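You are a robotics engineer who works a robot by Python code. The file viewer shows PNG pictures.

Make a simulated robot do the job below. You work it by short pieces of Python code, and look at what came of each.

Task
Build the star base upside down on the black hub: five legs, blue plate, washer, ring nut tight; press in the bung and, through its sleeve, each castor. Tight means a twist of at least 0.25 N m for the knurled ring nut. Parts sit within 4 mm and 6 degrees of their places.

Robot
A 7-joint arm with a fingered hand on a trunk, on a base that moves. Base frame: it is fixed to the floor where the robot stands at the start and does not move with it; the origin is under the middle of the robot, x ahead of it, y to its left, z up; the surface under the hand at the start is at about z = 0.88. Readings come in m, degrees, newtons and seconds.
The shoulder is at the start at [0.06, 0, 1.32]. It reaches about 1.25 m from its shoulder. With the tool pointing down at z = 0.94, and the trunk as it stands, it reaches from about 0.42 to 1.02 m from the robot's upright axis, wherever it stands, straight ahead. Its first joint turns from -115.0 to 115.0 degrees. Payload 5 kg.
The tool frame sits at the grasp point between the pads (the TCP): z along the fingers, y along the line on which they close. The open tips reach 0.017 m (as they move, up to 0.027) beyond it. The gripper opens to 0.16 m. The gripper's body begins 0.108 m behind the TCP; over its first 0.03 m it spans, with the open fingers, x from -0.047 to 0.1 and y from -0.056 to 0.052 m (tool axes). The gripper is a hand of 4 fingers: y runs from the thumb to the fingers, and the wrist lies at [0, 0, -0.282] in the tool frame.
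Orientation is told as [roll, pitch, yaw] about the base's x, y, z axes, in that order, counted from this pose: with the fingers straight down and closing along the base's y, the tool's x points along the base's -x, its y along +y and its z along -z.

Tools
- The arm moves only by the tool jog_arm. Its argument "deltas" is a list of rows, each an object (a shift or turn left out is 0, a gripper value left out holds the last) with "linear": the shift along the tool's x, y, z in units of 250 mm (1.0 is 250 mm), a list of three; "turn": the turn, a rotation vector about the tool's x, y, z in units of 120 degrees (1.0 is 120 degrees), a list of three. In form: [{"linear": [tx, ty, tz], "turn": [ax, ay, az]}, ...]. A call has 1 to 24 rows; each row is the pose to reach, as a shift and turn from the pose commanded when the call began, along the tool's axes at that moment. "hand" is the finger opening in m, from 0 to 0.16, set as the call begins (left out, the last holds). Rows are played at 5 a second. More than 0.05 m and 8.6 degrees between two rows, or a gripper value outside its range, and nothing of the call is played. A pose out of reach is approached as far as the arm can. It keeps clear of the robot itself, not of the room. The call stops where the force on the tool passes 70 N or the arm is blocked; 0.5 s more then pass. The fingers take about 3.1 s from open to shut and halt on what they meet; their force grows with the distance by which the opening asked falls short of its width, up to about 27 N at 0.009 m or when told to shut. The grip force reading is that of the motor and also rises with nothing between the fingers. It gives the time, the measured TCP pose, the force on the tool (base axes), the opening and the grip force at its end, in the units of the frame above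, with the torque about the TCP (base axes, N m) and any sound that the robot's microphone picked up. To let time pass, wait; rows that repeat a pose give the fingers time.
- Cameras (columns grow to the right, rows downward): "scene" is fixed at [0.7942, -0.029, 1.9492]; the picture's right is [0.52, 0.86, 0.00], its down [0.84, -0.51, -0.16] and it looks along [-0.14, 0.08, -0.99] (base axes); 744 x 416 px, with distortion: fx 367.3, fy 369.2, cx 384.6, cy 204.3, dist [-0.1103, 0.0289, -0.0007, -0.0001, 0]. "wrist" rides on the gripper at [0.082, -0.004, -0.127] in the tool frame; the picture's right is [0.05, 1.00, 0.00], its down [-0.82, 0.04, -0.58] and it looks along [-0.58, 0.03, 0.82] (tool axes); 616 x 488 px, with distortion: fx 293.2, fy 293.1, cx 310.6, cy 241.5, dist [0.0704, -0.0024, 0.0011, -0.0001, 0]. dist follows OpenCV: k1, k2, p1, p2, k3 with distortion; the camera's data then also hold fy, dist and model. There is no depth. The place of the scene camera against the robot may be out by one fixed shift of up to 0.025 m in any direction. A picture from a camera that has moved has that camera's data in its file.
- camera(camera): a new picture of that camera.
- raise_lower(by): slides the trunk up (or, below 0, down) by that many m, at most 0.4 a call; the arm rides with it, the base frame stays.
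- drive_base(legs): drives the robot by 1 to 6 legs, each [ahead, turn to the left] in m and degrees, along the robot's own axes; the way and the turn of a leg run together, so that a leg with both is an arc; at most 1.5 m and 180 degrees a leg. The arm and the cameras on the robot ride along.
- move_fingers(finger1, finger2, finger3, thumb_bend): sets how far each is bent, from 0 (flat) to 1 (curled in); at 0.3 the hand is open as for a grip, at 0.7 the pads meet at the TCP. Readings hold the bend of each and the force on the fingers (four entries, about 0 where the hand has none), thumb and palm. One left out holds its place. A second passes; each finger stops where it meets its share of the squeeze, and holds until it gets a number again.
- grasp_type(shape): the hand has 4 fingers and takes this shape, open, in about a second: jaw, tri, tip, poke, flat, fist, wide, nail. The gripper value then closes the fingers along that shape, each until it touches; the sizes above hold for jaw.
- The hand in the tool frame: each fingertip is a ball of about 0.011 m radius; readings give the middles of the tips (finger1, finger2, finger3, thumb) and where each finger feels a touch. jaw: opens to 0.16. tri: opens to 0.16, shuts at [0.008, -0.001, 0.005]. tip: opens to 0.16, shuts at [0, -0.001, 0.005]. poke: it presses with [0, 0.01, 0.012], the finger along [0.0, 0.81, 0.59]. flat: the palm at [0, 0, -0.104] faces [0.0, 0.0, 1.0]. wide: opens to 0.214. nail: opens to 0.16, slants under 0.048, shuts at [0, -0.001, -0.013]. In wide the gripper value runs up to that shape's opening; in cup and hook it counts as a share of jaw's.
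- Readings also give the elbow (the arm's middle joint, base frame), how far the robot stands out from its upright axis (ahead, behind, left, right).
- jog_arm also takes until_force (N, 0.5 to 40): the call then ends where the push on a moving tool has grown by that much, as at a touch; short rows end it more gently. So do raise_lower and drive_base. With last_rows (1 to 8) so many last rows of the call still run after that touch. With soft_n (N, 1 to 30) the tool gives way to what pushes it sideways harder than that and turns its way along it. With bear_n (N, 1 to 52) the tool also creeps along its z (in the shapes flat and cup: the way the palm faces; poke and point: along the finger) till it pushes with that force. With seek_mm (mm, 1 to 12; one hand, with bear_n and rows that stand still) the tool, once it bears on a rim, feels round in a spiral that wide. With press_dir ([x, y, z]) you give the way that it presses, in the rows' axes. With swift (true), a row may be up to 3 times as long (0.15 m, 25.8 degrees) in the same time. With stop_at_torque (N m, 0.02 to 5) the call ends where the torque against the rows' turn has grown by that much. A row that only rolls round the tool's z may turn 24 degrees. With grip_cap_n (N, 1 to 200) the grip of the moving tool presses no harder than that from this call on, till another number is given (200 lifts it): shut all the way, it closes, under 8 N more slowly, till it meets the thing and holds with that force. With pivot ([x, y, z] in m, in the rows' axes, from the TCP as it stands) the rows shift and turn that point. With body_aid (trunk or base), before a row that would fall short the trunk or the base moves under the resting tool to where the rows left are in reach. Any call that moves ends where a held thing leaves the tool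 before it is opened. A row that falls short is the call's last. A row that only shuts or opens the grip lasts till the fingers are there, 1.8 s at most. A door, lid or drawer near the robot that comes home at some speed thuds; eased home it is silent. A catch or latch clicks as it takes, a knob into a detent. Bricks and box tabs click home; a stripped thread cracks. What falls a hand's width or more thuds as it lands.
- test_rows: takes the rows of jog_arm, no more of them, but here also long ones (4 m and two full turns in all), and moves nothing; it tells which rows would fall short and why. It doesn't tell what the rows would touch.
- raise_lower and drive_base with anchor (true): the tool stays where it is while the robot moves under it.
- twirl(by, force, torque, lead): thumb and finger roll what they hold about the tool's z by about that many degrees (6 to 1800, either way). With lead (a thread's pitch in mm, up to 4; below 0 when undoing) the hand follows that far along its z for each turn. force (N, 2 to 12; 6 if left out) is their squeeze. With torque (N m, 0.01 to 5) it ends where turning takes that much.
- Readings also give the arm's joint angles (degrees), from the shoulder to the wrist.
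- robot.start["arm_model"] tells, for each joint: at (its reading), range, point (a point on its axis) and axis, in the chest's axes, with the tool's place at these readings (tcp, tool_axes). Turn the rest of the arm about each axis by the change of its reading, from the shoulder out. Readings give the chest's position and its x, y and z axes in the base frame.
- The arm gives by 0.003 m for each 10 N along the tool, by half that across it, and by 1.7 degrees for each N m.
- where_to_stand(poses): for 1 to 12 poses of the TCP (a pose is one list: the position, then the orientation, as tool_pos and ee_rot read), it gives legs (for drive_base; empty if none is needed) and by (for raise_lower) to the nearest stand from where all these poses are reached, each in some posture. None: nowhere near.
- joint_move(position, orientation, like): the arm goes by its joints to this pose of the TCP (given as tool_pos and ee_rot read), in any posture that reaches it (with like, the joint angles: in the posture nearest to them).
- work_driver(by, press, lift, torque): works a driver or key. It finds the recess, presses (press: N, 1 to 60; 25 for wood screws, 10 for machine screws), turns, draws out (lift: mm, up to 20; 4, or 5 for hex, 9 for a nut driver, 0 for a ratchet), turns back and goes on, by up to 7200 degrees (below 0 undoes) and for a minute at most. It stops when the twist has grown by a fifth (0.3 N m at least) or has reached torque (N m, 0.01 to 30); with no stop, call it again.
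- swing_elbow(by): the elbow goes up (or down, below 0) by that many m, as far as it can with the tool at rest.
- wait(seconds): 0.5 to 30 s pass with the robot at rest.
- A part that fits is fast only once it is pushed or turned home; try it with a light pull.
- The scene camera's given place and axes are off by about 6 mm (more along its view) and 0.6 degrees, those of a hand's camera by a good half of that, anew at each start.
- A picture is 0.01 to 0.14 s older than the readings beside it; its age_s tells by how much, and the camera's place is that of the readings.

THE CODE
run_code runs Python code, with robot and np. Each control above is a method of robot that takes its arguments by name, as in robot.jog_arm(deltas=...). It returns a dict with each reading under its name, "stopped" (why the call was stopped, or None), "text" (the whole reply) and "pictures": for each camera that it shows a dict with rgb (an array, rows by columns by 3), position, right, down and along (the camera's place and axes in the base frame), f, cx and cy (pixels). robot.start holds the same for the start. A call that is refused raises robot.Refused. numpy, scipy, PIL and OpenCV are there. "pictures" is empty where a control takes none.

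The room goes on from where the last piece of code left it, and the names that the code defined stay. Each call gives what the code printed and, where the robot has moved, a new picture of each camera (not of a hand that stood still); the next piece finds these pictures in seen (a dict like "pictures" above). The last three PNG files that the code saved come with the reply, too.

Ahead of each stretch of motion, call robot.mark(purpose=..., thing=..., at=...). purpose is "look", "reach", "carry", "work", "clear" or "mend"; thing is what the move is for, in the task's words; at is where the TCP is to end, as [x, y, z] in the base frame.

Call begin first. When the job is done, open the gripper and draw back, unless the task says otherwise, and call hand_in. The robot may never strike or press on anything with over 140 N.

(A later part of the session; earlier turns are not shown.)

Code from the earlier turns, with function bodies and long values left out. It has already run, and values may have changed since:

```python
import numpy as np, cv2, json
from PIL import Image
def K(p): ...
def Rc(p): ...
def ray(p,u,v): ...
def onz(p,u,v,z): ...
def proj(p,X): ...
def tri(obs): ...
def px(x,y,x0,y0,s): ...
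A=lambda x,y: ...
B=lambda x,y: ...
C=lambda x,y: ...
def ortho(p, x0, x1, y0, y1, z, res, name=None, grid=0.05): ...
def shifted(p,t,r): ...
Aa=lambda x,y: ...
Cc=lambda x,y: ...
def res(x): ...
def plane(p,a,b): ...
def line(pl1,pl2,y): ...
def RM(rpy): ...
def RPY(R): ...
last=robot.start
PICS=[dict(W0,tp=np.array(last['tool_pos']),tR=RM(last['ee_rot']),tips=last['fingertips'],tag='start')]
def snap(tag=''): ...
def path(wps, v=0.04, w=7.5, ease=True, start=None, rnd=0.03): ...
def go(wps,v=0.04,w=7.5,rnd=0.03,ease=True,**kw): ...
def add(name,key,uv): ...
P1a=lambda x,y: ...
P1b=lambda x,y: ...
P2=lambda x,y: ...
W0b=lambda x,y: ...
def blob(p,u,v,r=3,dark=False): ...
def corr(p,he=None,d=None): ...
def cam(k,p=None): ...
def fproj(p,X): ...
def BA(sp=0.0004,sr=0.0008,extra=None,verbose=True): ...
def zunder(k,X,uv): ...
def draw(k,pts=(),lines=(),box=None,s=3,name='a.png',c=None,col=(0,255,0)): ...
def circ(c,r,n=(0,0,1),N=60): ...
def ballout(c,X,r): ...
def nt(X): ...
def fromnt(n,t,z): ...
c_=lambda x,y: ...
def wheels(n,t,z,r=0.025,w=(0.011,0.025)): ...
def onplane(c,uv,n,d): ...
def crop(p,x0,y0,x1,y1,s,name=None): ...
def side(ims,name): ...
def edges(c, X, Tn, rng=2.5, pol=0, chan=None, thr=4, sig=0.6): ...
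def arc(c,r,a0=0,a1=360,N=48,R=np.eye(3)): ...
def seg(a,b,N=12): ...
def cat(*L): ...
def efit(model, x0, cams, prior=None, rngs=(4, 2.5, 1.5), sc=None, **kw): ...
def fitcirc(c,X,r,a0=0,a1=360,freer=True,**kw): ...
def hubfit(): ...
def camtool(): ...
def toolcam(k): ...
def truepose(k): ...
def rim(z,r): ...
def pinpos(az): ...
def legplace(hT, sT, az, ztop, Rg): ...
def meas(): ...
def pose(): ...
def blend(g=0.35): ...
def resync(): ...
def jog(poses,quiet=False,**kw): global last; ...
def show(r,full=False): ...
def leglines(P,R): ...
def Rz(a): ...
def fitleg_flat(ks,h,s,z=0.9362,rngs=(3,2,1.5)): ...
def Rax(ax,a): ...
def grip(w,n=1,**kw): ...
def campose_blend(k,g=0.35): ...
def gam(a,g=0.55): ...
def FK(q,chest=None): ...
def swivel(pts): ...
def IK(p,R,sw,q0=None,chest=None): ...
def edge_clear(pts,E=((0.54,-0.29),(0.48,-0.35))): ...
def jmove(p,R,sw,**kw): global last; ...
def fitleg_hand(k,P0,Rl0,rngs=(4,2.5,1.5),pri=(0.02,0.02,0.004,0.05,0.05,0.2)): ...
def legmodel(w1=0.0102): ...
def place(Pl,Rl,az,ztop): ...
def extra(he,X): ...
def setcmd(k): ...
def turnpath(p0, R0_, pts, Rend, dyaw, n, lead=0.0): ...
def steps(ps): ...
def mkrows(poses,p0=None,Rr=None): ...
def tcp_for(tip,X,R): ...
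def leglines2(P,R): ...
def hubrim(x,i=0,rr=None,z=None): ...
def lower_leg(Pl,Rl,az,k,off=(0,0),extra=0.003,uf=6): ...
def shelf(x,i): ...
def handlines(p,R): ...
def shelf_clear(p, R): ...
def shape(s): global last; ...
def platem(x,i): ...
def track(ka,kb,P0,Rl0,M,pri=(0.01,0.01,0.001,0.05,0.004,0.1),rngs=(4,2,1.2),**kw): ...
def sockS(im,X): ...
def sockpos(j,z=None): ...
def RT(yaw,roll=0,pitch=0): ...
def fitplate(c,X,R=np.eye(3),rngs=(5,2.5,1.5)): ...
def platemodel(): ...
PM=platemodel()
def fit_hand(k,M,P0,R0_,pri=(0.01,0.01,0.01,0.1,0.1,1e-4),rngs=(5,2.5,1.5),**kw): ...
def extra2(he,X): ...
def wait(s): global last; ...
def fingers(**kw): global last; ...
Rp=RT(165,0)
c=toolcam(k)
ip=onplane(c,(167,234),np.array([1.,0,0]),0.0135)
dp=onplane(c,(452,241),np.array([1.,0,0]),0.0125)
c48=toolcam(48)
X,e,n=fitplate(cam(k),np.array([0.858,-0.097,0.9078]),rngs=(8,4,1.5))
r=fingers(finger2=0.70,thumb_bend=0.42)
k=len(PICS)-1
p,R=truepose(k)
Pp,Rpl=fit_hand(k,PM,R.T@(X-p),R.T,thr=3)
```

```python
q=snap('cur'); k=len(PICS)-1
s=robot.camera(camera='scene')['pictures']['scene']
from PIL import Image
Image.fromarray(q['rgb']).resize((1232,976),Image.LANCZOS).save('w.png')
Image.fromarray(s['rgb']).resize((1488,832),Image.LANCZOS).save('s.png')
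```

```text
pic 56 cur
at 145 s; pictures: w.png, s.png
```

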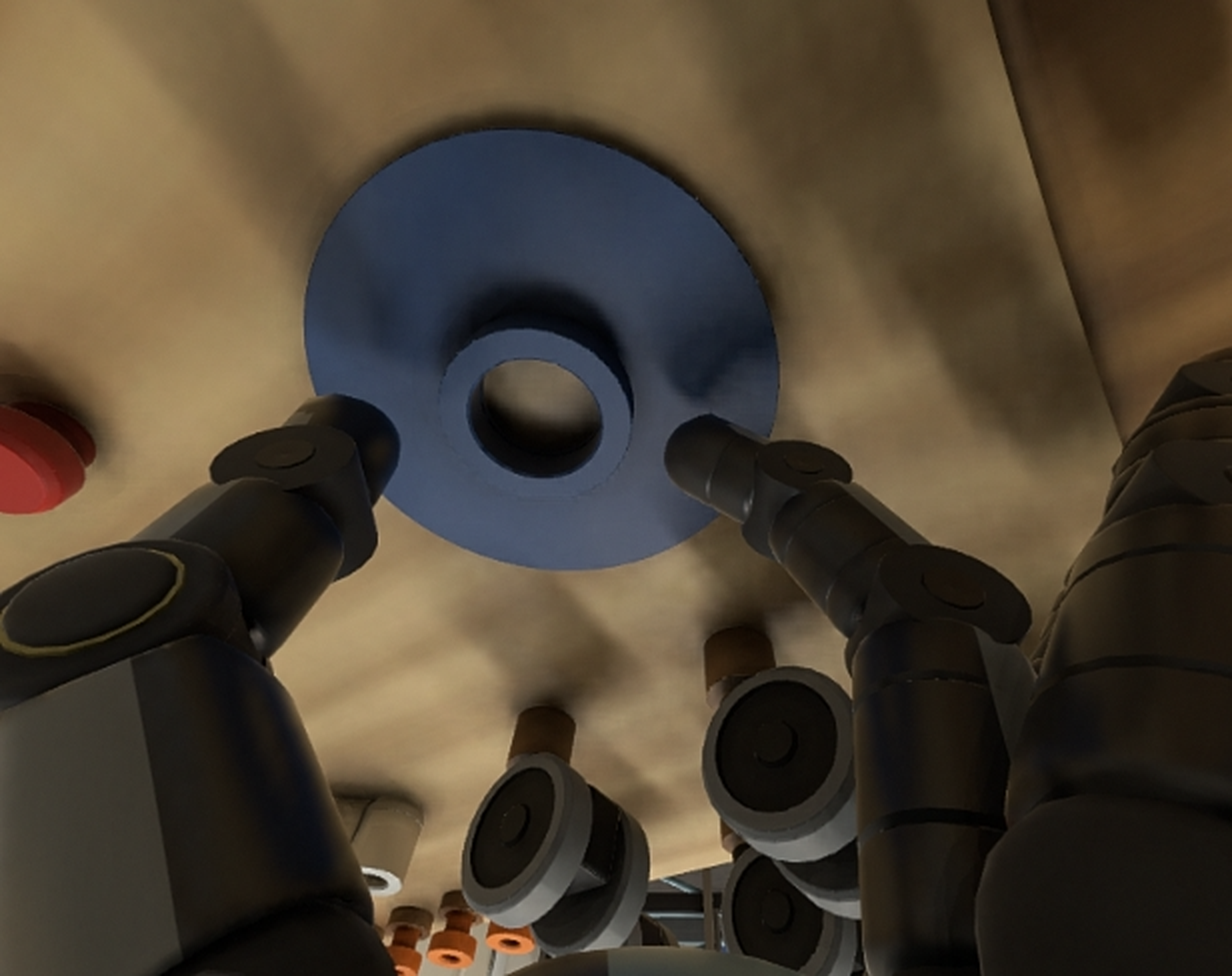

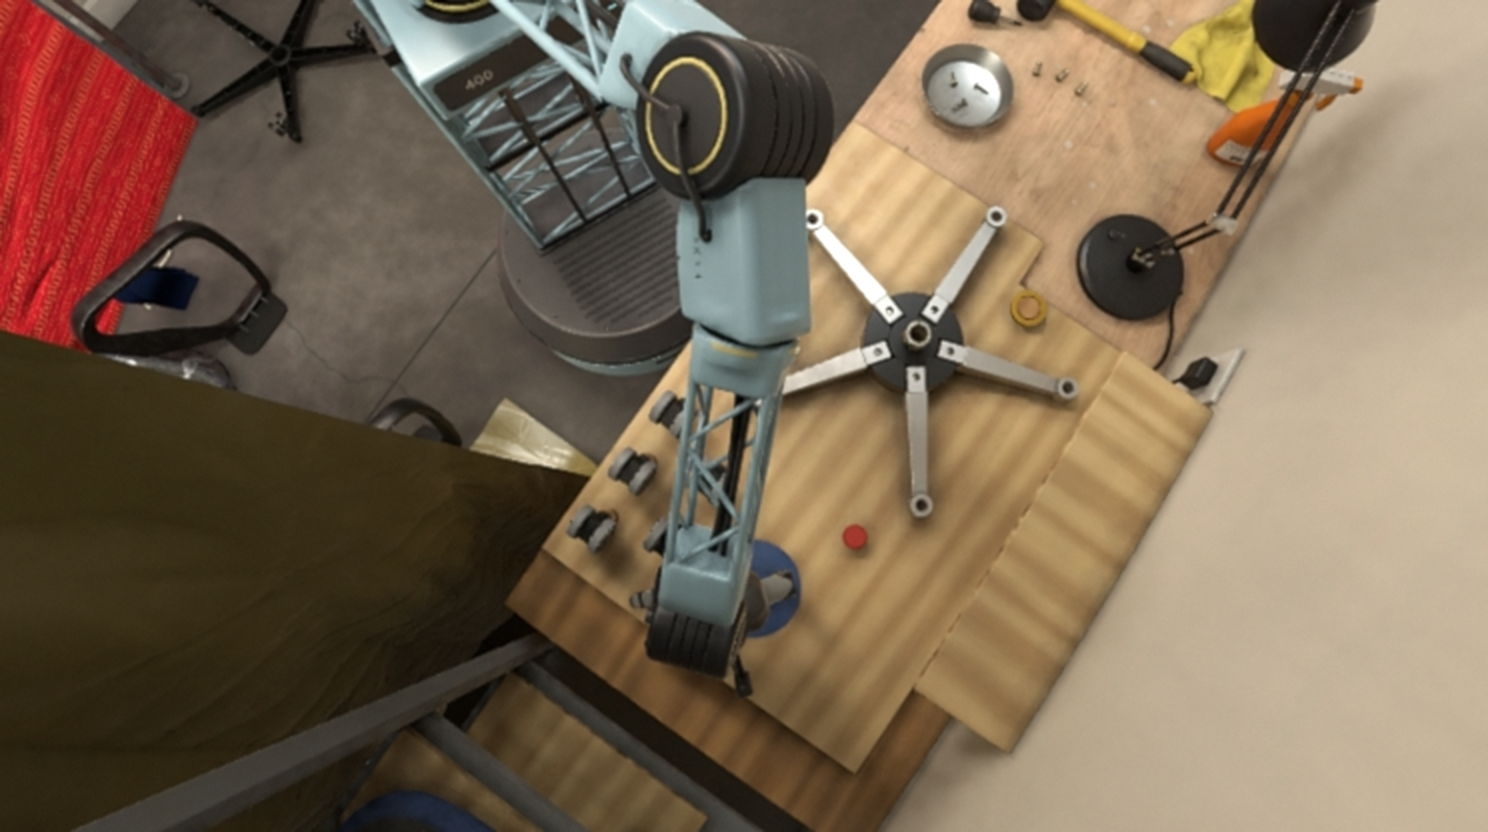

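```python
X,e,n=fitplate(cam(56),np.array([0.8593,-0.0995,0.9078]));print(X,e,n)
p,R=truepose(56);print(p,RPY(R),R.T@(X-p)); print(pose(),meas()[0])
print([ (i,PICS[i].get('tag'),np.round(PICS[i]['tp'],4),PICS[i]['tips']) for i in range(44,57)])
ims=[crop(PICS[i],120,120,450,330,2) for i in range(47,56)]
Image.fromarray(np.vstack([np.hstack(ims[i*3:i*3+3]) for i in range(3)])).save('a.png')
```

```text
[ 0.8592 -0.0995  0.9078] 0.132703909848832 [126]
[ 0.8522 -0.1236  0.9262] [ -4.4782  -0.0732 164.9438] [ 0.0006 -0.0235  0.0202]
(array([ 0.8531, -0.1252,  0.9264]), array([[ 0.9652, -0.2608,  0.0204],
       [-0.2616, -0.9622,  0.0751],
       [ 0.    , -0.0779, -0.997 ]])) [ 0.8536 -0.1239  0.9269]
[(44, 'plate gripped', array([ 0.8647, -0.0932,  0.9173]), [[0.0301, 0.0203, 0.0066], [0.0003, 0.0356, 0.0065], [-0.0303, 0.0211, 0.0064], [-0.0005, -0.0379, 0.0043]]), (45, 'plate gripped2', array([ 0.8648, -0.0928,  0.9156]), [[0.0299, 0.0242, 0.0067], [-0.0005, 0.0372, 0.0056], [-0.0303, 0.0248, 0.0067], [-0.0003, -0.0377, 0.0048]]), (46, 'plate gripped3', array([ 0.8651, -0.0926,  0.9155]), [[0.0291, 0.0061, 0.004], [0.0002, 0.0356, 0.0067], [-0.0303, 0.022, 0.0053], [0.0001, -0.034, 0.0026]]), (47, 'plate lifted', array([ 0.863 , -0.0929,  0.9389]), [[0.0299, 0.0056, 0.0056], [0.0001, 0.0245, 0.0074], [-0.0298, 0.0113, 0.0073], [-0.0002, -0.0202, 0.0042]]), (48, 'at plate 3', array([ 0.8592, -0.0936,  0.9158]), [[0.0302, 0.0398, 0.006], [-0.0008, 0.0402, 0.0071], [-0.0304, 0.0393, 0.0062], [-0.0001, -0.0418, 0.004]]), (49, 'plate lifted', array([ 0.8625, -0.0926,  0.9284]), [[0.0297, 0.0057, 0.0041], [-0.0003, 0.0204, 0.0049], [-0.0307, 0.0041, 0.0036], [-0.0003, -0.0188, 0.0013]]), (50, 'asym shape', array([ 0.8616, -0.0935,  0.9296]), [[0.0299, 0.0111, 0.0059], [0.001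, 0.013, 0.0065], [-0.0295, 0.0114, 0.0065], [-0.0004, -0.0587, 0.0063]]), (51, 'asym over', array([ 0.8528, -0.1227,  0.9273]), [[0.0299, 0.0111, 0.0059], [0.001, 0.013, 0.0065], [-0.0295, 0.0114, 0.0065], [0.0006, -0.0812, 0.0043]]), (52, 'asym rolled', array([ 0.8523, -0.1265,  0.9121]), [[0.0305, -0.0025, -0.0023], [0.0002, 0.0052, 0.0012], [-0.0301, -0.0017, -0.0015], [0.0001, -0.0651, 0.0077]]), (53, 'plate lift try', array([ 0.8526, -0.1259,  0.9192]), [[0.0296, -0.0017, -0.0025], [-0.0006, 0.0043, 0.0013], [-0.0301, -0.0017, -0.0015], [0.0004, -0.0588, 0.0059]]), (54, 'nail060', array([ 0.8536, -0.1239,  0.9269]), [[0.0296, 0.1223, -0.0126], [0.0001, 0.0396, -0.0031], [-0.03, 0.1246, -0.0148], [-0.0003, -0.043, -0.0037]]), (55, 'asym2', array([ 0.8536, -0.1239,  0.9269]), [[0.0301, 0.1207, -0.0115], [-0.0002, 0.0209, 0.0066], [-0.03, 0.1246, -0.0148], [0.0003, -0.0696, 0.0046]]), (56, 'cur', array([ 0.8536, -0.1239,  0.9269]), [[0.0301, 0.1207, -0.0115], [-0.0002, 0.0209, 0.0066], [-0.03, 0.1246, -0.0148], [0.0003, -0.0696, 0.0046]])]
at 145 s; pictures: a.png
```

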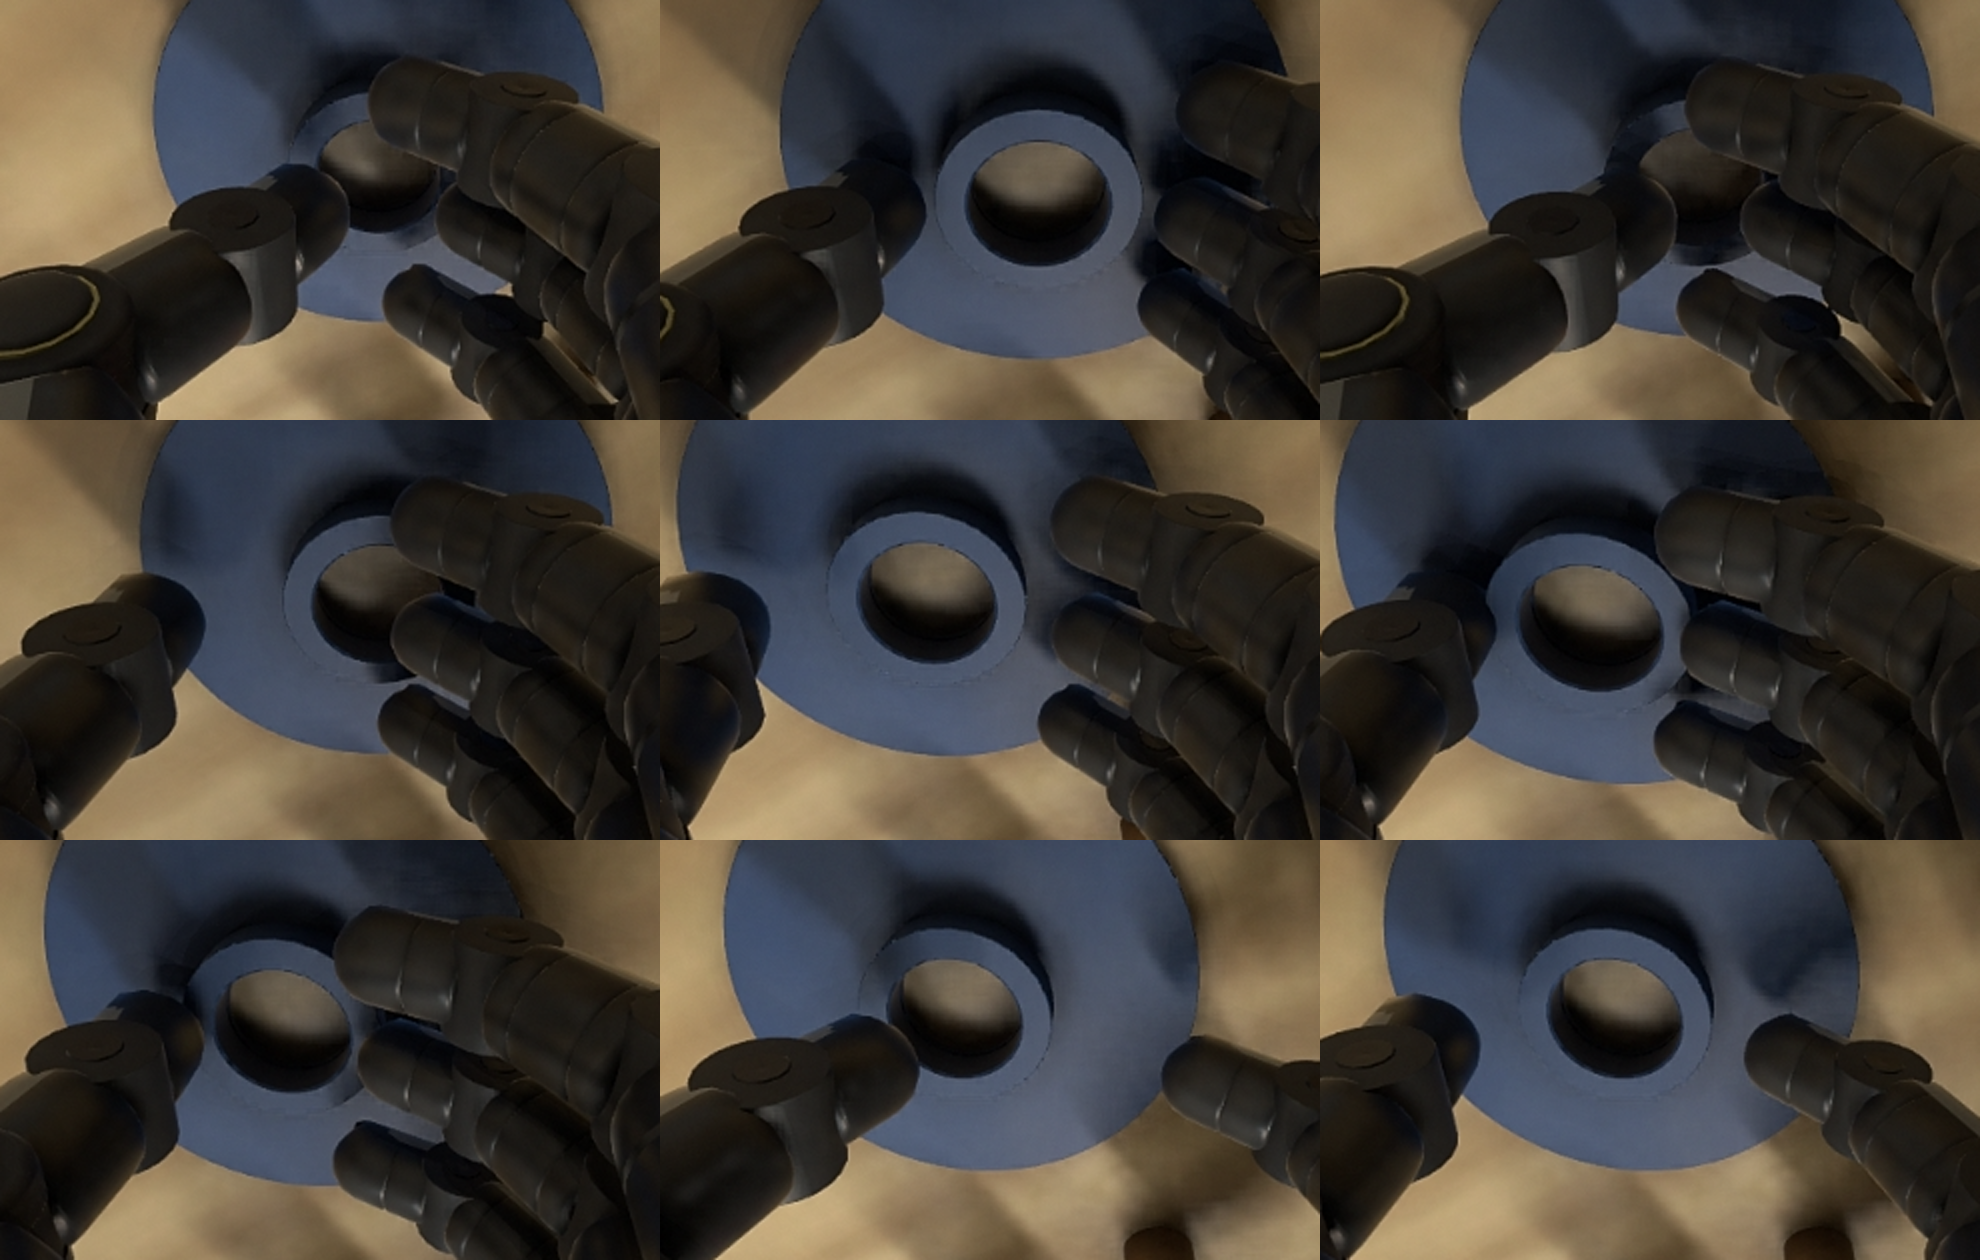

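```python
setcmd(56);p,R=pose()
Rp=RT(165,3.5)
pe=X-Rp@np.array([0,-0.028,0.0]); pe[2]=0.9085
robot.mark(purpose='mend',thing='blue plate',at=[float(a) for a in pe])
r=jog([(pe+[0,0,0.012],Rp),(pe+[0,0,0.007],Rp),(pe+[0,0,0.0035],Rp),(pe,Rp),(pe,Rp)],until_force=9)
print(r['text'])
snap('down')
X2,e,n=fitplate(cam(len(PICS)-1),X);p,R=truepose(len(PICS)-1);print(X2,e,n,p,R.T@(X2-p))
```

```text
t=146.2 tool_pos=[0.854, -0.1272, 0.9149] ee_rot=[-3.6, -0.1, 164.8] wrist_force=[0.1, 1.9, 4.4] wrist_torque=[0.04, 0.0, 0.01] width=0.1789 grip_force=2.1 finger forces=[0.1, 4.8, 0.1, 0.0, 0.1, 0.1] STOP: stopped in row 5: the force on the tool changed by as much as was asked; the commanded pose now lies on the row's line, as far along as the tool got
   ['touch: [-, [-0.0016, 0.0082, 0.0201], -, -]', 'joint angles: [-15.7, 73.4, -47.5, 75.7, 61.9, 58.0, 59.5]', "joints allow a turn about the tool's z of: [110.0, -300.0]", 'stops so far: 1', "stopped in row 5: the force on the tool changed by as much as was asked; the commanded pose now lies on the row's line, as far along as the tool got"]
   err mm [ 2.  -0.7  6.4]
t: 146.2
tool_pos: [0.854, -0.1272, 0.9149]
ee_rot: [-3.6, -0.1, 164.8]
wrist_force: [0.1, 1.9, 4.4]
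wrist_torque: [0.04, 0.0, 0.01]
width: 0.1789
grip_force: 2.1
shape: fingers
bend: [0.03, 0.7, 0.01, 0.44]
finger forces: [0.1, 4.8, 0.1, 0.0, 0.1, 0.1]
fingertips: [[0.0301, 0.1207, -0.0115], [-0.0005, 0.0098, 0.0069], [-0.03, 0.1246, -0.0148], [0.0003, -0.0696, 0.0046]]
touch: [-, [-0.0016, 0.0082, 0.0201], -, -]
joint angles: [-15.7, 73.4, -47.5, 75.7, 61.9, 58.0, 59.5]
elbow: [0.5373, 0.1036, 1.4368]
joints allow a turn about the tool's z of: [110.0, -300.0]
trunk travel left (down, up): [-0.674, 0.316]
robot x, y, heading: [-0.0018, 0.0015, 0.1]
stands out: [0.958, 0.31, 0.35, 0.35]
chest position: [-0.001, -0.0005, 1.3189]
chest axes: [[1.0, 0.0003, 0.0001], [-0.0003, 1.0, -0.0002], [-0.0001, 0.0002, 1.0]]
stops so far: 1
stopped in row 5: the force on the tool changed by as much as was asked; the commanded pose now lies on the row's line, as far along as the tool got
pic 57 down
[ 0.8573 -0.0997  0.9078] 0.8027196652018419 [114] [ 0.8508 -0.1272  0.9155] [-0.0009 -0.0277  0.0095]
at 146 s; pictures: scene, wrist
```

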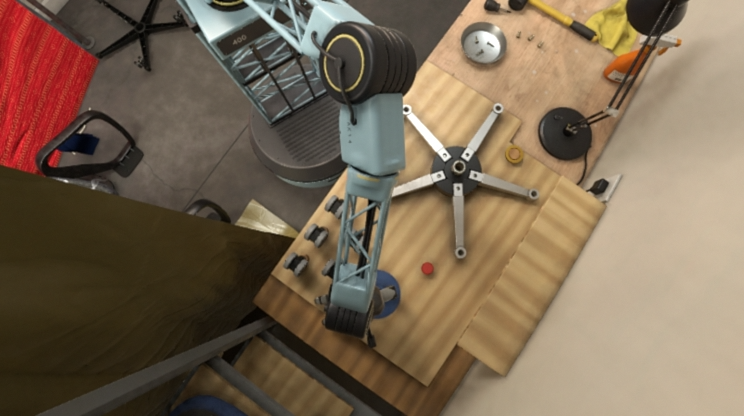

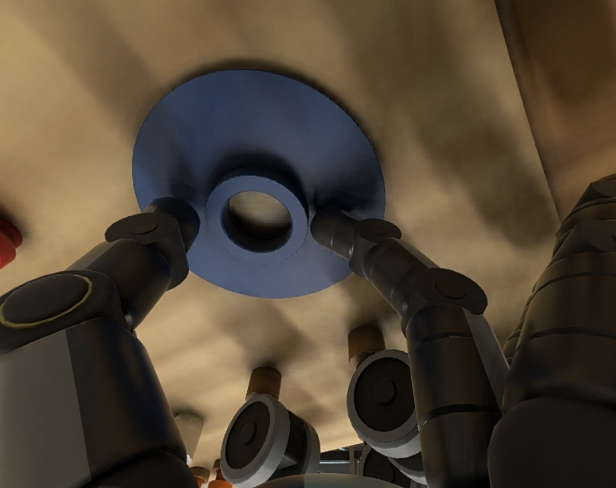

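```python
def tipview(k,i,s=8,hw=42):
    c=toolcam(k);T=np.array(PICS[k]['tips'][i]);u=fproj(c,T[None])[0].round().astype(int)
    c=dict(c,rgb=(255*(c['rgb']/255.)**0.5).astype(np.uint8))
    a=np.linspace(0,2*np.pi,60)
    L=[T+0.011*np.stack([0*a,np.cos(a),np.sin(a)],1),T+0.0146*np.stack([0*a,np.cos(a),np.sin(a)],1)]
    im=draw(k,pts=[T,T+[0,0,0.0146]],lines=L,box=(u[0]-hw,u[1]-hw,u[0]+hw,u[1]+hw),s=s,name=None,c=c)
    cv2.putText(im,'%d %s'%(k,T[1:]),(5,20),0,0.6,(255,255,0),2);return im
Image.fromarray(np.vstack([np.hstack([tipview(k,3,6) for k in (51,55,48,54)]),np.hstack([tipview(k,1,6) for k in (48,55,57,54)])])).save('a.png')
```

```text
at 146 s; pictures: none, as the robot has not moved
```

View a.png

```text
The path a.png is not an absolute path, it should start with `/`. Maybe you meant /a.png?
```

```python
import os;print(os.getcwd())
Image.fromarray(np.vstack([np.hstack([tipview(k,3,6) for k in (51,55,48,54)]),np.hstack([tipview(k,1,6) for k in (48,55,57,54)])])).save('b.png')
print(Image.open('b.png').size)
```

```text
/workdir/runs/start0
(2016, 1008)
at 146 s; pictures: none, as the robot has not moved
```

```python
Image.fromarray(np.vstack([np.hstack([tipview(k,3,5) for k in (51,55,48,54)]),np.hstack([tipview(k,1,5) for k in (48,55,57,54)])])).save('b.png')
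```

```text
at 146 s; pictures: b.png
```

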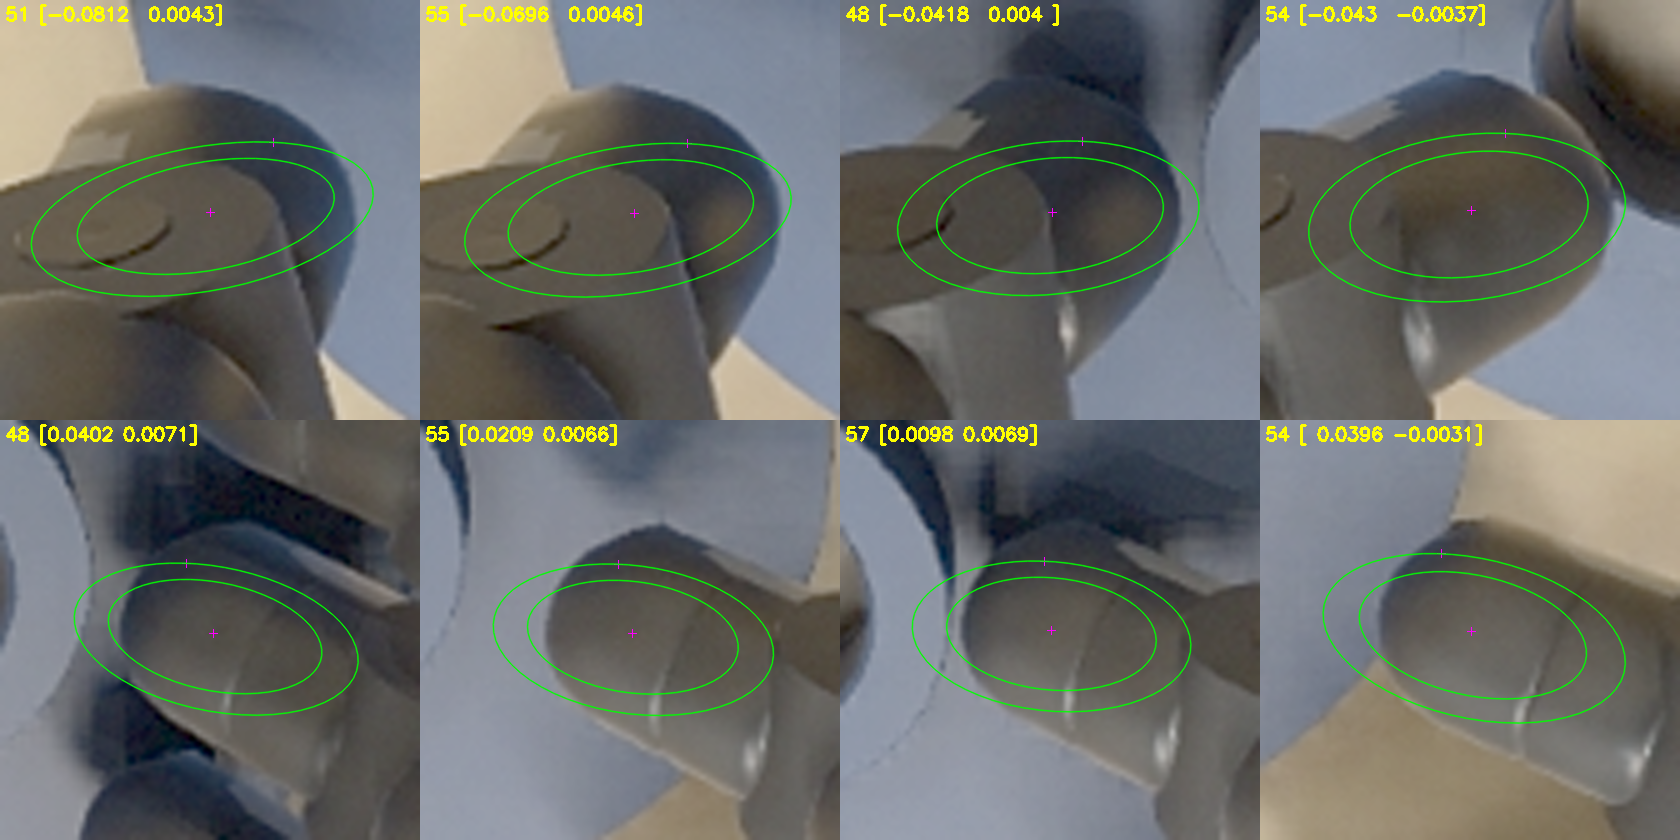

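```python
def v2(k,box,s=4):
    a=crop((255*(PICS[k]['rgb']/255.)**0.5).astype(np.uint8),*box,s); 
    for x in range(box[0]//20*20+20,box[2],20): cv2.putText(a,str(x),(int((x-box[0]+.5)*s)-12,12),0,0.4,(255,255,0),1);cv2.line(a,(int((x-box[0]+.5)*s),14),(int((x-box[0]+.5)*s),22),(255,255,0))
    for y in range(box[1]//20*20+20,box[3],20): cv2.putText(a,str(y),(10,int((y-box[1]+.5)*s)+4),0,0.4,(255,255,0),1);cv2.line(a,(0,int((y-box[1]+.5)*s)),(8,int((y-box[1]+.5)*s)),(255,255,0))
    cv2.putText(a,str(k),(50,40),0,0.8,(0,255,0),2);return a
Image.fromarray(np.vstack([v2(k,(100,185,540,275),4) for k in (57,54,48,55)])).save('b.png')
```

```text
at 146 s; pictures: b.png
```

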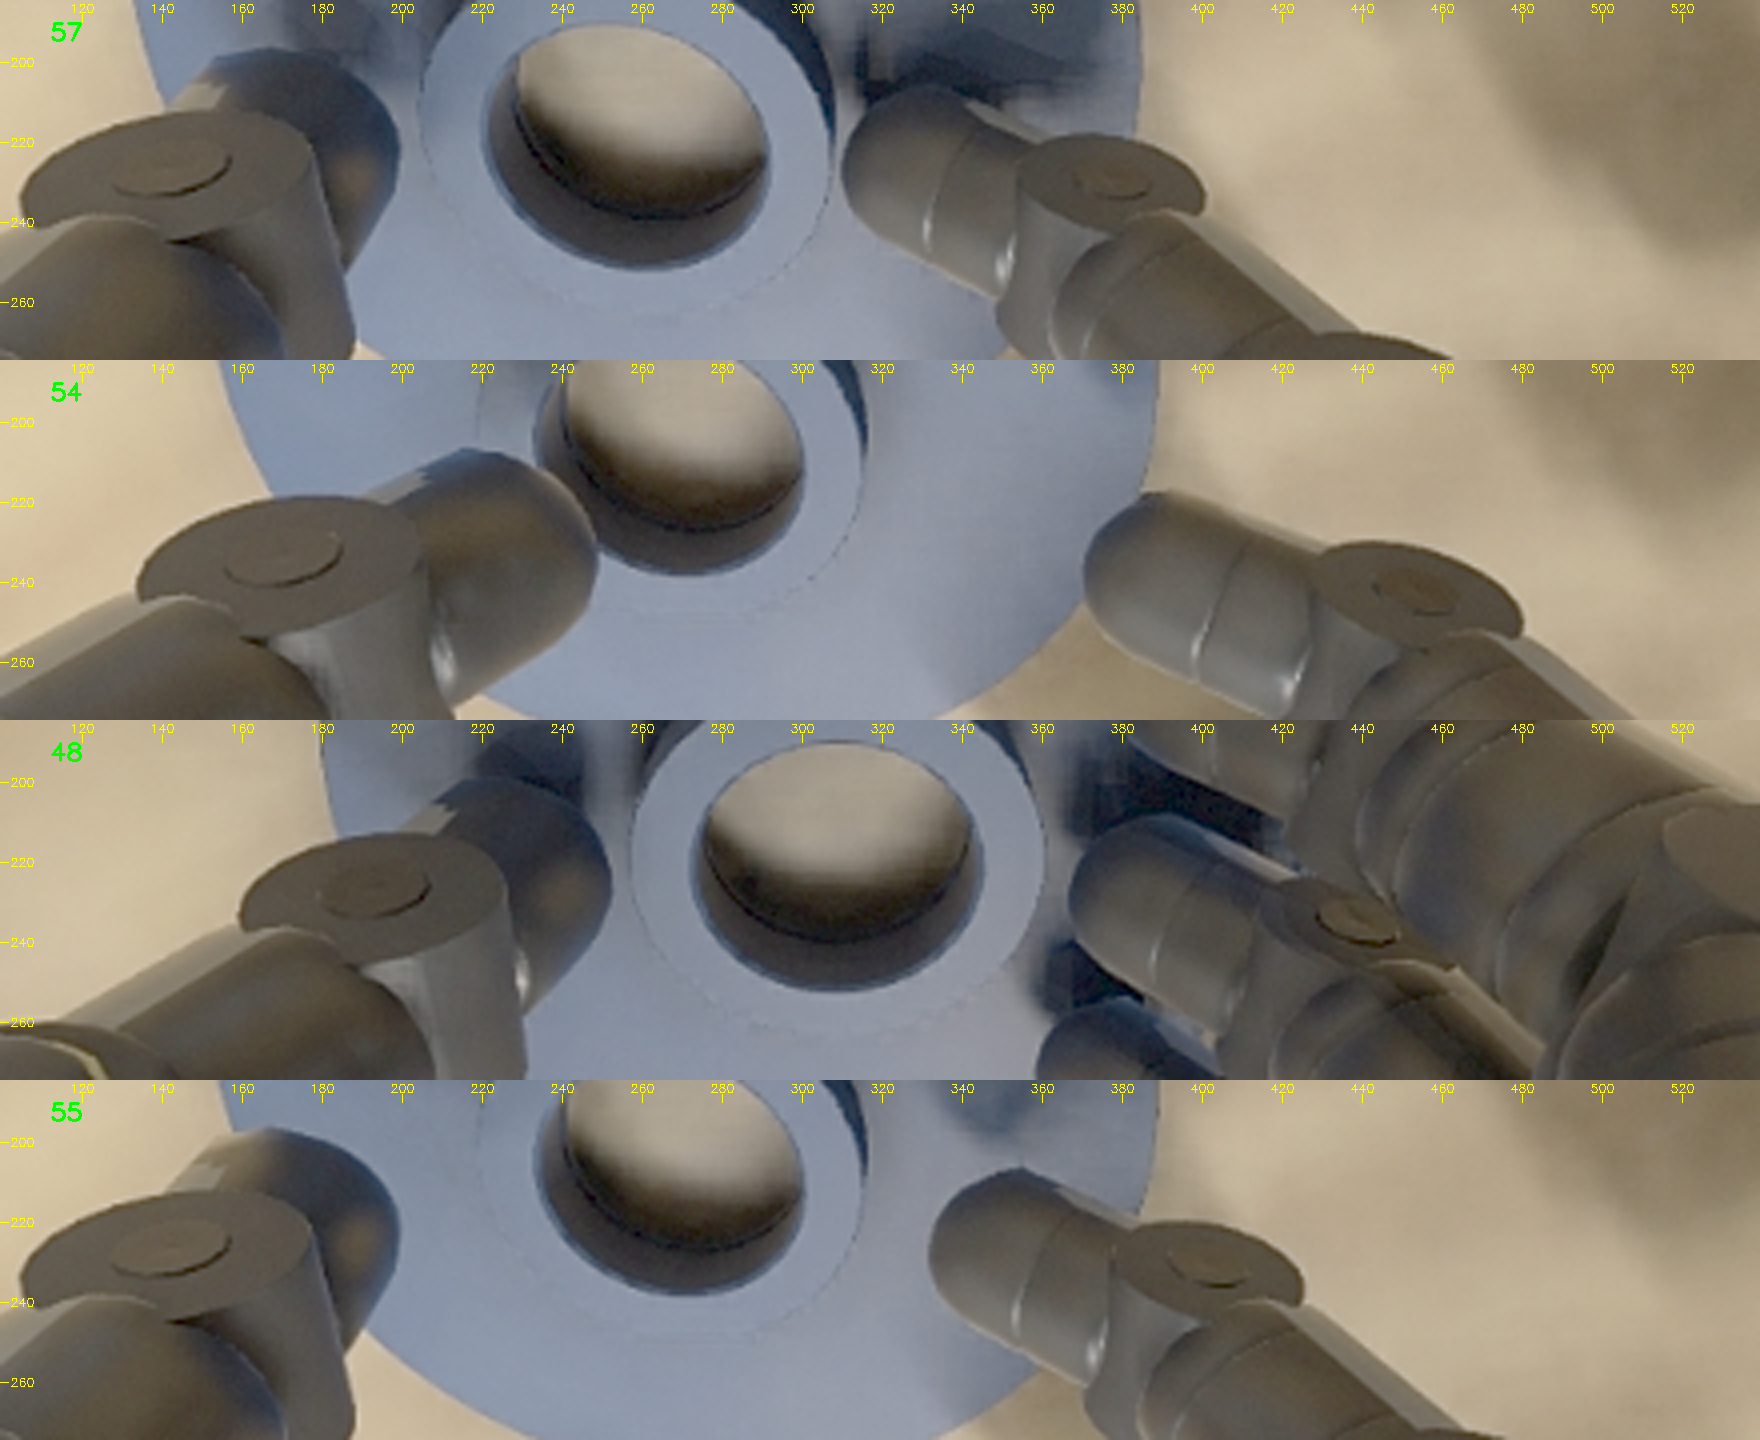

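```python
D={57:((142.5,226.3),(377.5,228.5)),54:((170.5,233.8),(453,241)),48:((193,225.3),(439,233.8)),55:((142.5,226.3),(402,230))}
for xs in ((0.0135,0.011),(0.015,0.0125),(0.0165,0.014)):
  print(xs)
  for k,(a,b) in D.items():
    c=toolcam(k);c['position']=np.array([0.0818,-0.005,-0.1231]);out=[]
    for uv,x,i in((a,xs[0],3),(b,xs[1],1)):
        d=ray(c,*uv);P=c['position']+d*(x-c['position'][0])/d[0];T=np.array(PICS[k]['tips'][i]);v=(T-P)[1:]
        out+=[np.round(T[1:]*1000,1),round(np.linalg.norm(v)*1000,1),round(np.degrees(np.arctan2(abs(v[0]),v[1])),1)]
    print(k,out)
```

```text
(0.0135, 0.011)
57 [array([-69.6,   4.6]), np.float64(24.6), np.float64(0.0), array([9.8, 6.9]), np.float64(26.0), np.float64(48.6)]
54 [array([-43. ,  -3.7]), np.float64(25.1), np.float64(33.9), array([39.6, -3.1]), np.float64(25.6), np.float64(54.1)]
48 [array([-41.8,   4. ]), np.float64(23.4), np.float64(22.0), array([40.2,  7.1]), np.float64(25.6), np.float64(39.0)]
55 [array([-69.6,   4.6]), np.float64(24.6), np.float64(0.0), array([20.9,  6.6]), np.float64(26.1), np.float64(48.2)]
(0.015, 0.0125)
57 [array([-69.6,   4.6]), np.float64(26.9), np.float64(3.0), array([9.8, 6.9]), np.float64(27.2), np.float64(43.8)]
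54 [array([-43. ,  -3.7]), np.float64(26.4), np.float64(29.2), array([39.6, -3.1]), np.float64(25.9), np.float64(48.3)]
48 [array([-41.8,   4. ]), np.float64(25.2), np.float64(17.9), array([40.2,  7.1]), np.float64(26.7), np.float64(33.7)]
55 [array([-69.6,   4.6]), np.float64(26.9), np.float64(3.0), array([20.9,  6.6]), np.float64(27.1), np.float64(43.1)]
(0.0165, 0.014)
57 [array([-69.6,   4.6]), np.float64(29.2), np.float64(5.6), array([9.8, 6.9]), np.float64(28.5), np.float64(39.4)]
54 [array([-43. ,  -3.7]), np.float64(27.8), np.float64(25.0), array([39.6, -3.1]), np.float64(26.5), np.float64(42.8)]
48 [array([-41.8,   4. ]), np.float64(27.2), np.float64(14.4), array([40.2,  7.1]), np.float64(28.0), np.float64(28.8)]
55 [array([-69.6,   4.6]), np.float64(29.2), np.float64(5.6), array([20.9,  6.6]), np.float64(28.3), np.float64(38.4)]
at 146 s; pictures: none, as the robot has not moved
```

```python
resync();p,R=pose()
Pf=np.array([0,0.0082,0.0201]);W=p+R@Pf
ps=[]
for a in (2,0,-1.5,-2.2,-2.2):
    Rn=RT(164.8,a);ps.append((W-Rn@Pf+[0,0,-0.0005],Rn))
robot.mark(purpose='mend',thing='blue plate',at=[float(a) for a in ps[-1][0]])
r=jog(ps);print(r['fingertips'])
if not r['stopped']:
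    r=fingers(finger2=0.78,thumb_bend=0.62)
    r=wait(1.0)
    snap('pinch2')
```

```text
t=147.8 tool_pos=[0.8554, -0.1268, 0.9139] ee_rot=[1.6, -0.1, 164.9] wrist_force=[-1.0, -1.1, 4.5] wrist_torque=[0.33, -0.08, -0.01] width=0.1831 grip_force=2.4 finger forces=[0.1, 0.0, 0.0, 0.0, 4.5, 0.0] STOP: None
   ['touch: [-, -, -, [-0.0001, -0.0811, 0.0162]]', 'joint angles: [-18.5, 74.9, -50.0, 74.9, 59.0, 57.2, 63.6]', "joints allow a turn about the tool's z of: [110.0, -300.0]", 'stops so far: 1']
   err mm [ 0.9 -1.6  0.3]
[[0.0301, 0.1207, -0.0115], [0.0011, 0.0079, 0.0048], [-0.03, 0.1246, -0.0148], [0.0006, -0.074, 0.0039]]
t=148.8 tool_pos=[0.8547, -0.1266, 0.9157] ee_rot=[1.5, 0.1, 165.0] wrist_force=[0.9, -1.2, 6.6] wrist_torque=[0.45, -0.09, 0.01] width=0.1747 grip_force=9.8 finger forces=[0.0, 7.2, 0.0, 0.0, 12.1, 0.0] STOP: None
   ['mean force: [0.17, -0.94, 5.99]', 'touch: [-, [-0.0003, -0.0021, 0.0064], -, [-0.0007, -0.0649, 0.0121]]', 'joint angles: [-18.5, 74.7, -49.9, 75.1, 59.1, 57.2, 63.4]', 'stops so far: 1']
   tips [[0.0301, 0.1207, -0.0115], [-0.0002, 0.0045, 0.0023], [-0.03, 0.1246, -0.0148], [-0.0002, -0.0655, 0.0045]] [0.03, 0.73, 0.01, 0.47]
t=149.8 tool_pos=[0.8547, -0.1267, 0.9157] ee_rot=[1.5, 0.1, 165.0] wrist_force=[0.8, -0.5, 6.3] wrist_torque=[0.42, -0.12, 0.0] width=0.1748 grip_force=9.6 finger forces=[0.0, 7.2, 0.0, 0.0, 12.0, 0.0] STOP: None
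   ['mean force: [0.39, -1.36, 6.98]', 'touch: [-, [-0.0012, -0.0024, 0.0072], -, [0.0, -0.065, 0.0123]]', 'joint angles: [-18.5, 74.7, -50.0, 75.1, 59.1, 57.2, 63.4]', 'stops so far: 1']
   tips [[0.0301, 0.1207, -0.0115], [-0.0002, 0.0045, 0.0023], [-0.03, 0.1246, -0.0148], [-0.0002, -0.0655, 0.0045]]
pic 58 pinch2
at 150 s; pictures: scene, wrist
```

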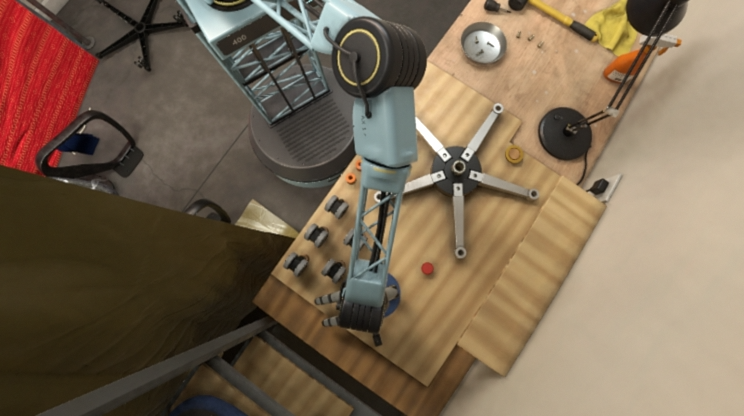

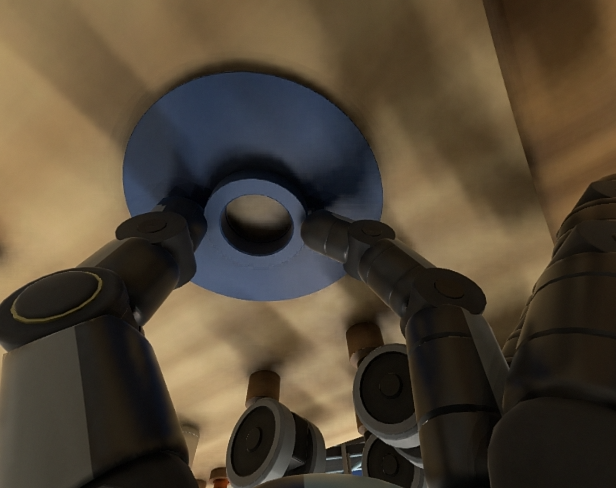

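```python
p,R=pose();print(p,RPY(R))
Pt=np.array([0,-0.0655,0.0165]);W=p+R@Pt
ps=[]
for a,dz in ((-0.5,0),(1.2,-0.0005),(2.6,-0.001),(3.2,-0.0015),(3.2,-0.0015),(3.2,-0.0015)):
    Rn=RT(164.8,a);ps.append((W-Rn@Pt+[0,0,dz],Rn))
r=jog(ps);print(r['fingertips'],r['bend'])
```

```text
[ 0.8548 -0.1258  0.9137] [  1.99    -0.0351 164.8349]
t=151.2 tool_pos=[0.8535, -0.1286, 0.9089] ee_rot=[-3.3, 0.3, 164.9] wrist_force=[0.8, -2.8, 11.2] wrist_torque=[0.28, -0.07, 0.03] width=0.1779 grip_force=11.4 finger forces=[0.0, 12.3, 0.0, 0.0, 9.3, 0.0] STOP: None
   ['mean force: [0.14, -2.66, 11.95]', 'touch: [-, [-0.0021, -0.0021, 0.0025], -, [-0.001, -0.0579, 0.0053]]', 'joint angles: [-15.5, 73.6, -47.0, 75.5, 61.6, 57.1, 59.7]', "joints allow a turn about the tool's z of: [110.0, -300.0]", 'stops so far: 1']
   err mm [-0.9 -1.5  2.6]
[[0.029, 0.1228, -0.0128], [0.0007, 0.0034, 0.002], [-0.03, 0.1246, -0.0148], [-0.0008, -0.0665, 0.0057]] [0.03, 0.73, 0.01, 0.47]
at 151 s; pictures: scene, wrist
```

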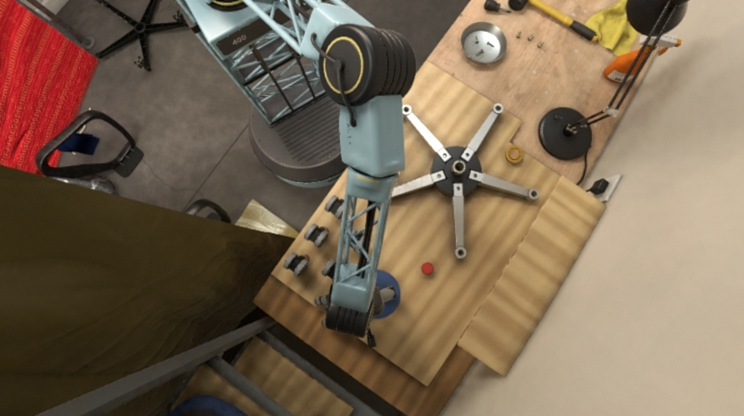

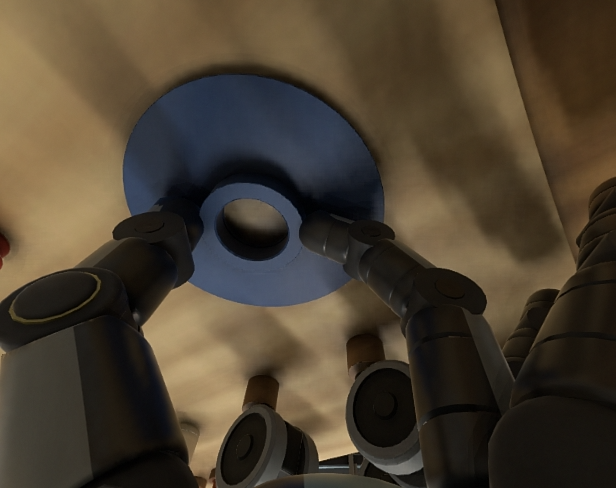

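```python
p,R=pose()
r=jog([(p+[0,0,-0.0015],R),(p+[0,0,-0.0028],R),(p+[0,0,-0.0028],R)]);print(r['fingertips'],r['bend'])
if not r['stopped']:
    r=fingers(finger2=0.80,thumb_bend=0.85)
    snap('pinch3')
```

```text
t=152.0 tool_pos=[0.8536, -0.1287, 0.9085] ee_rot=[-3.5, 0.3, 164.9] wrist_force=[-0.9, -2.7, 15.4] wrist_torque=[0.36, -0.06, 0.03] width=0.1779 grip_force=13.9 finger forces=[0.1, 16.1, 0.0, 0.1, 11.3, 0.0] STOP: None
   ['touch: [-, [-0.0015, -0.0026, 0.005], -, [-0.0005, -0.058, 0.0069]]', 'joint angles: [-15.4, 73.7, -46.8, 75.5, 61.8, 57.0, 59.6]', "joints allow a turn about the tool's z of: [110.0, -300.0]", 'stops so far: 1']
   err mm [-0.8 -1.6  5. ]
[[0.029, 0.1228, -0.0128], [0.0003, 0.0041, 0.0016], [-0.03, 0.1246, -0.0148], [-0.0008, -0.0665, 0.0057]] [0.03, 0.73, 0.01, 0.47]
t=152.8 tool_pos=[0.8547, -0.1272, 0.9081] ee_rot=[-3.9, 0.2, 165.1] wrist_force=[0.7, 1.8, 14.6] wrist_torque=[0.49, -0.12, 0.05] width=0.1745 grip_force=20.0 finger forces=[0.0, 18.5, 0.0, 0.0, 22.6, 0.1] STOP: None
   ['mean force: [0.23, 0.21, 15.02]', 'touch: [-, [-0.0018, 0.0001, 0.0028], -, [-0.0008, -0.0592, 0.0083]]', 'joint angles: [-15.3, 73.6, -46.6, 75.4, 62.0, 57.1, 59.3]', 'stops so far: 1']
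   tips [[0.029, 0.1228, -0.0128], [-0.0003, 0.0065, 0.0002], [-0.03, 0.1246, -0.0148], [0.0, -0.063, 0.0042]] [0.03, 0.73, 0.01, 0.48]
pic 59 pinch3
at 153 s; pictures: scene, wrist
```

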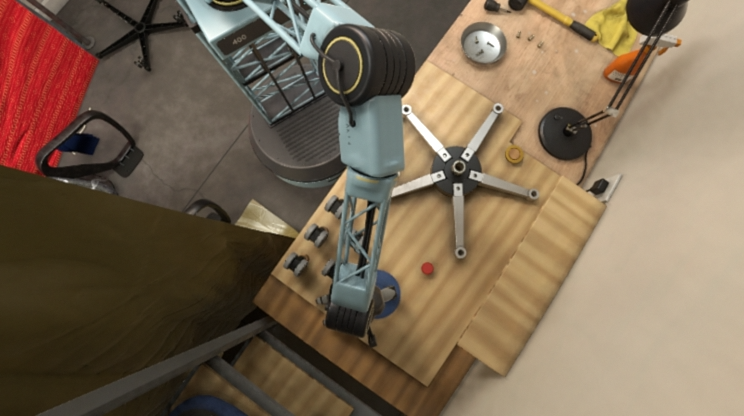

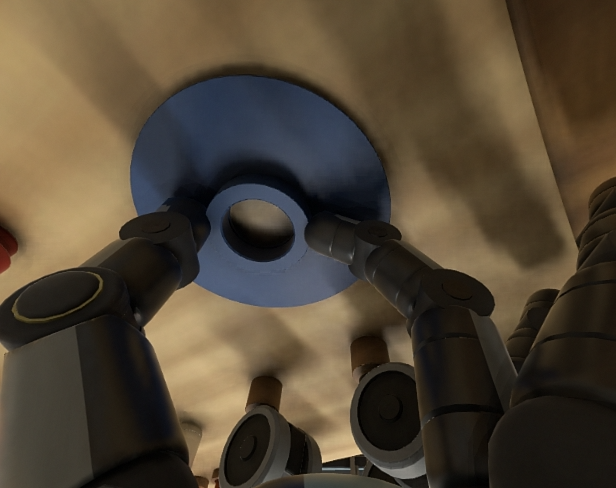

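```python
p,R=pose();print(p,RPY(R))
robot.mark(purpose='carry',thing='blue plate',at=[0.854,-0.127,0.92])
r=jog([(p+[0,0,z],R) for z in (0.002,0.0045,0.007,0.010,0.013,0.016,0.016,0.016)]);print(r['fingertips'],r['bend'])
snap('lift3')
```

```text
[ 0.8544 -0.1271  0.9035] [ -3.2   0.  164.8]
t=154.5 tool_pos=[0.8531, -0.1279, 0.9163] ee_rot=[-2.7, 0.2, 164.8] wrist_force=[0.4, 0.0, -4.5] wrist_torque=[-0.1, 0.02, 0.0] width=0.1702 grip_force=14.6 finger forces=[0.0, 13.7, 0.0, 0.0, 15.8, 0.0] STOP: None
   ['mean force: [-0.01, 0.16, -4.42]', 'touch: [-, [-0.0011, 0.004, 0.0063], -, [-0.0005, -0.0519, 0.0079]]', 'joint angles: [-16.0, 73.0, -47.3, 75.9, 60.9, 57.2, 60.3]', "joints allow a turn about the tool's z of: [110.0, -300.0]", 'stops so far: 1']
   err mm [-1.3 -0.8 -3.2]
[[0.029, 0.1228, -0.0128], [-0.0001, 0.0109, 0.0036], [-0.03, 0.1246, -0.0148], [0.0003, -0.0599, 0.0063]] [0.03, 0.7, 0.01, 0.48]
pic 60 lift3
at 155 s; pictures: scene, wrist
```

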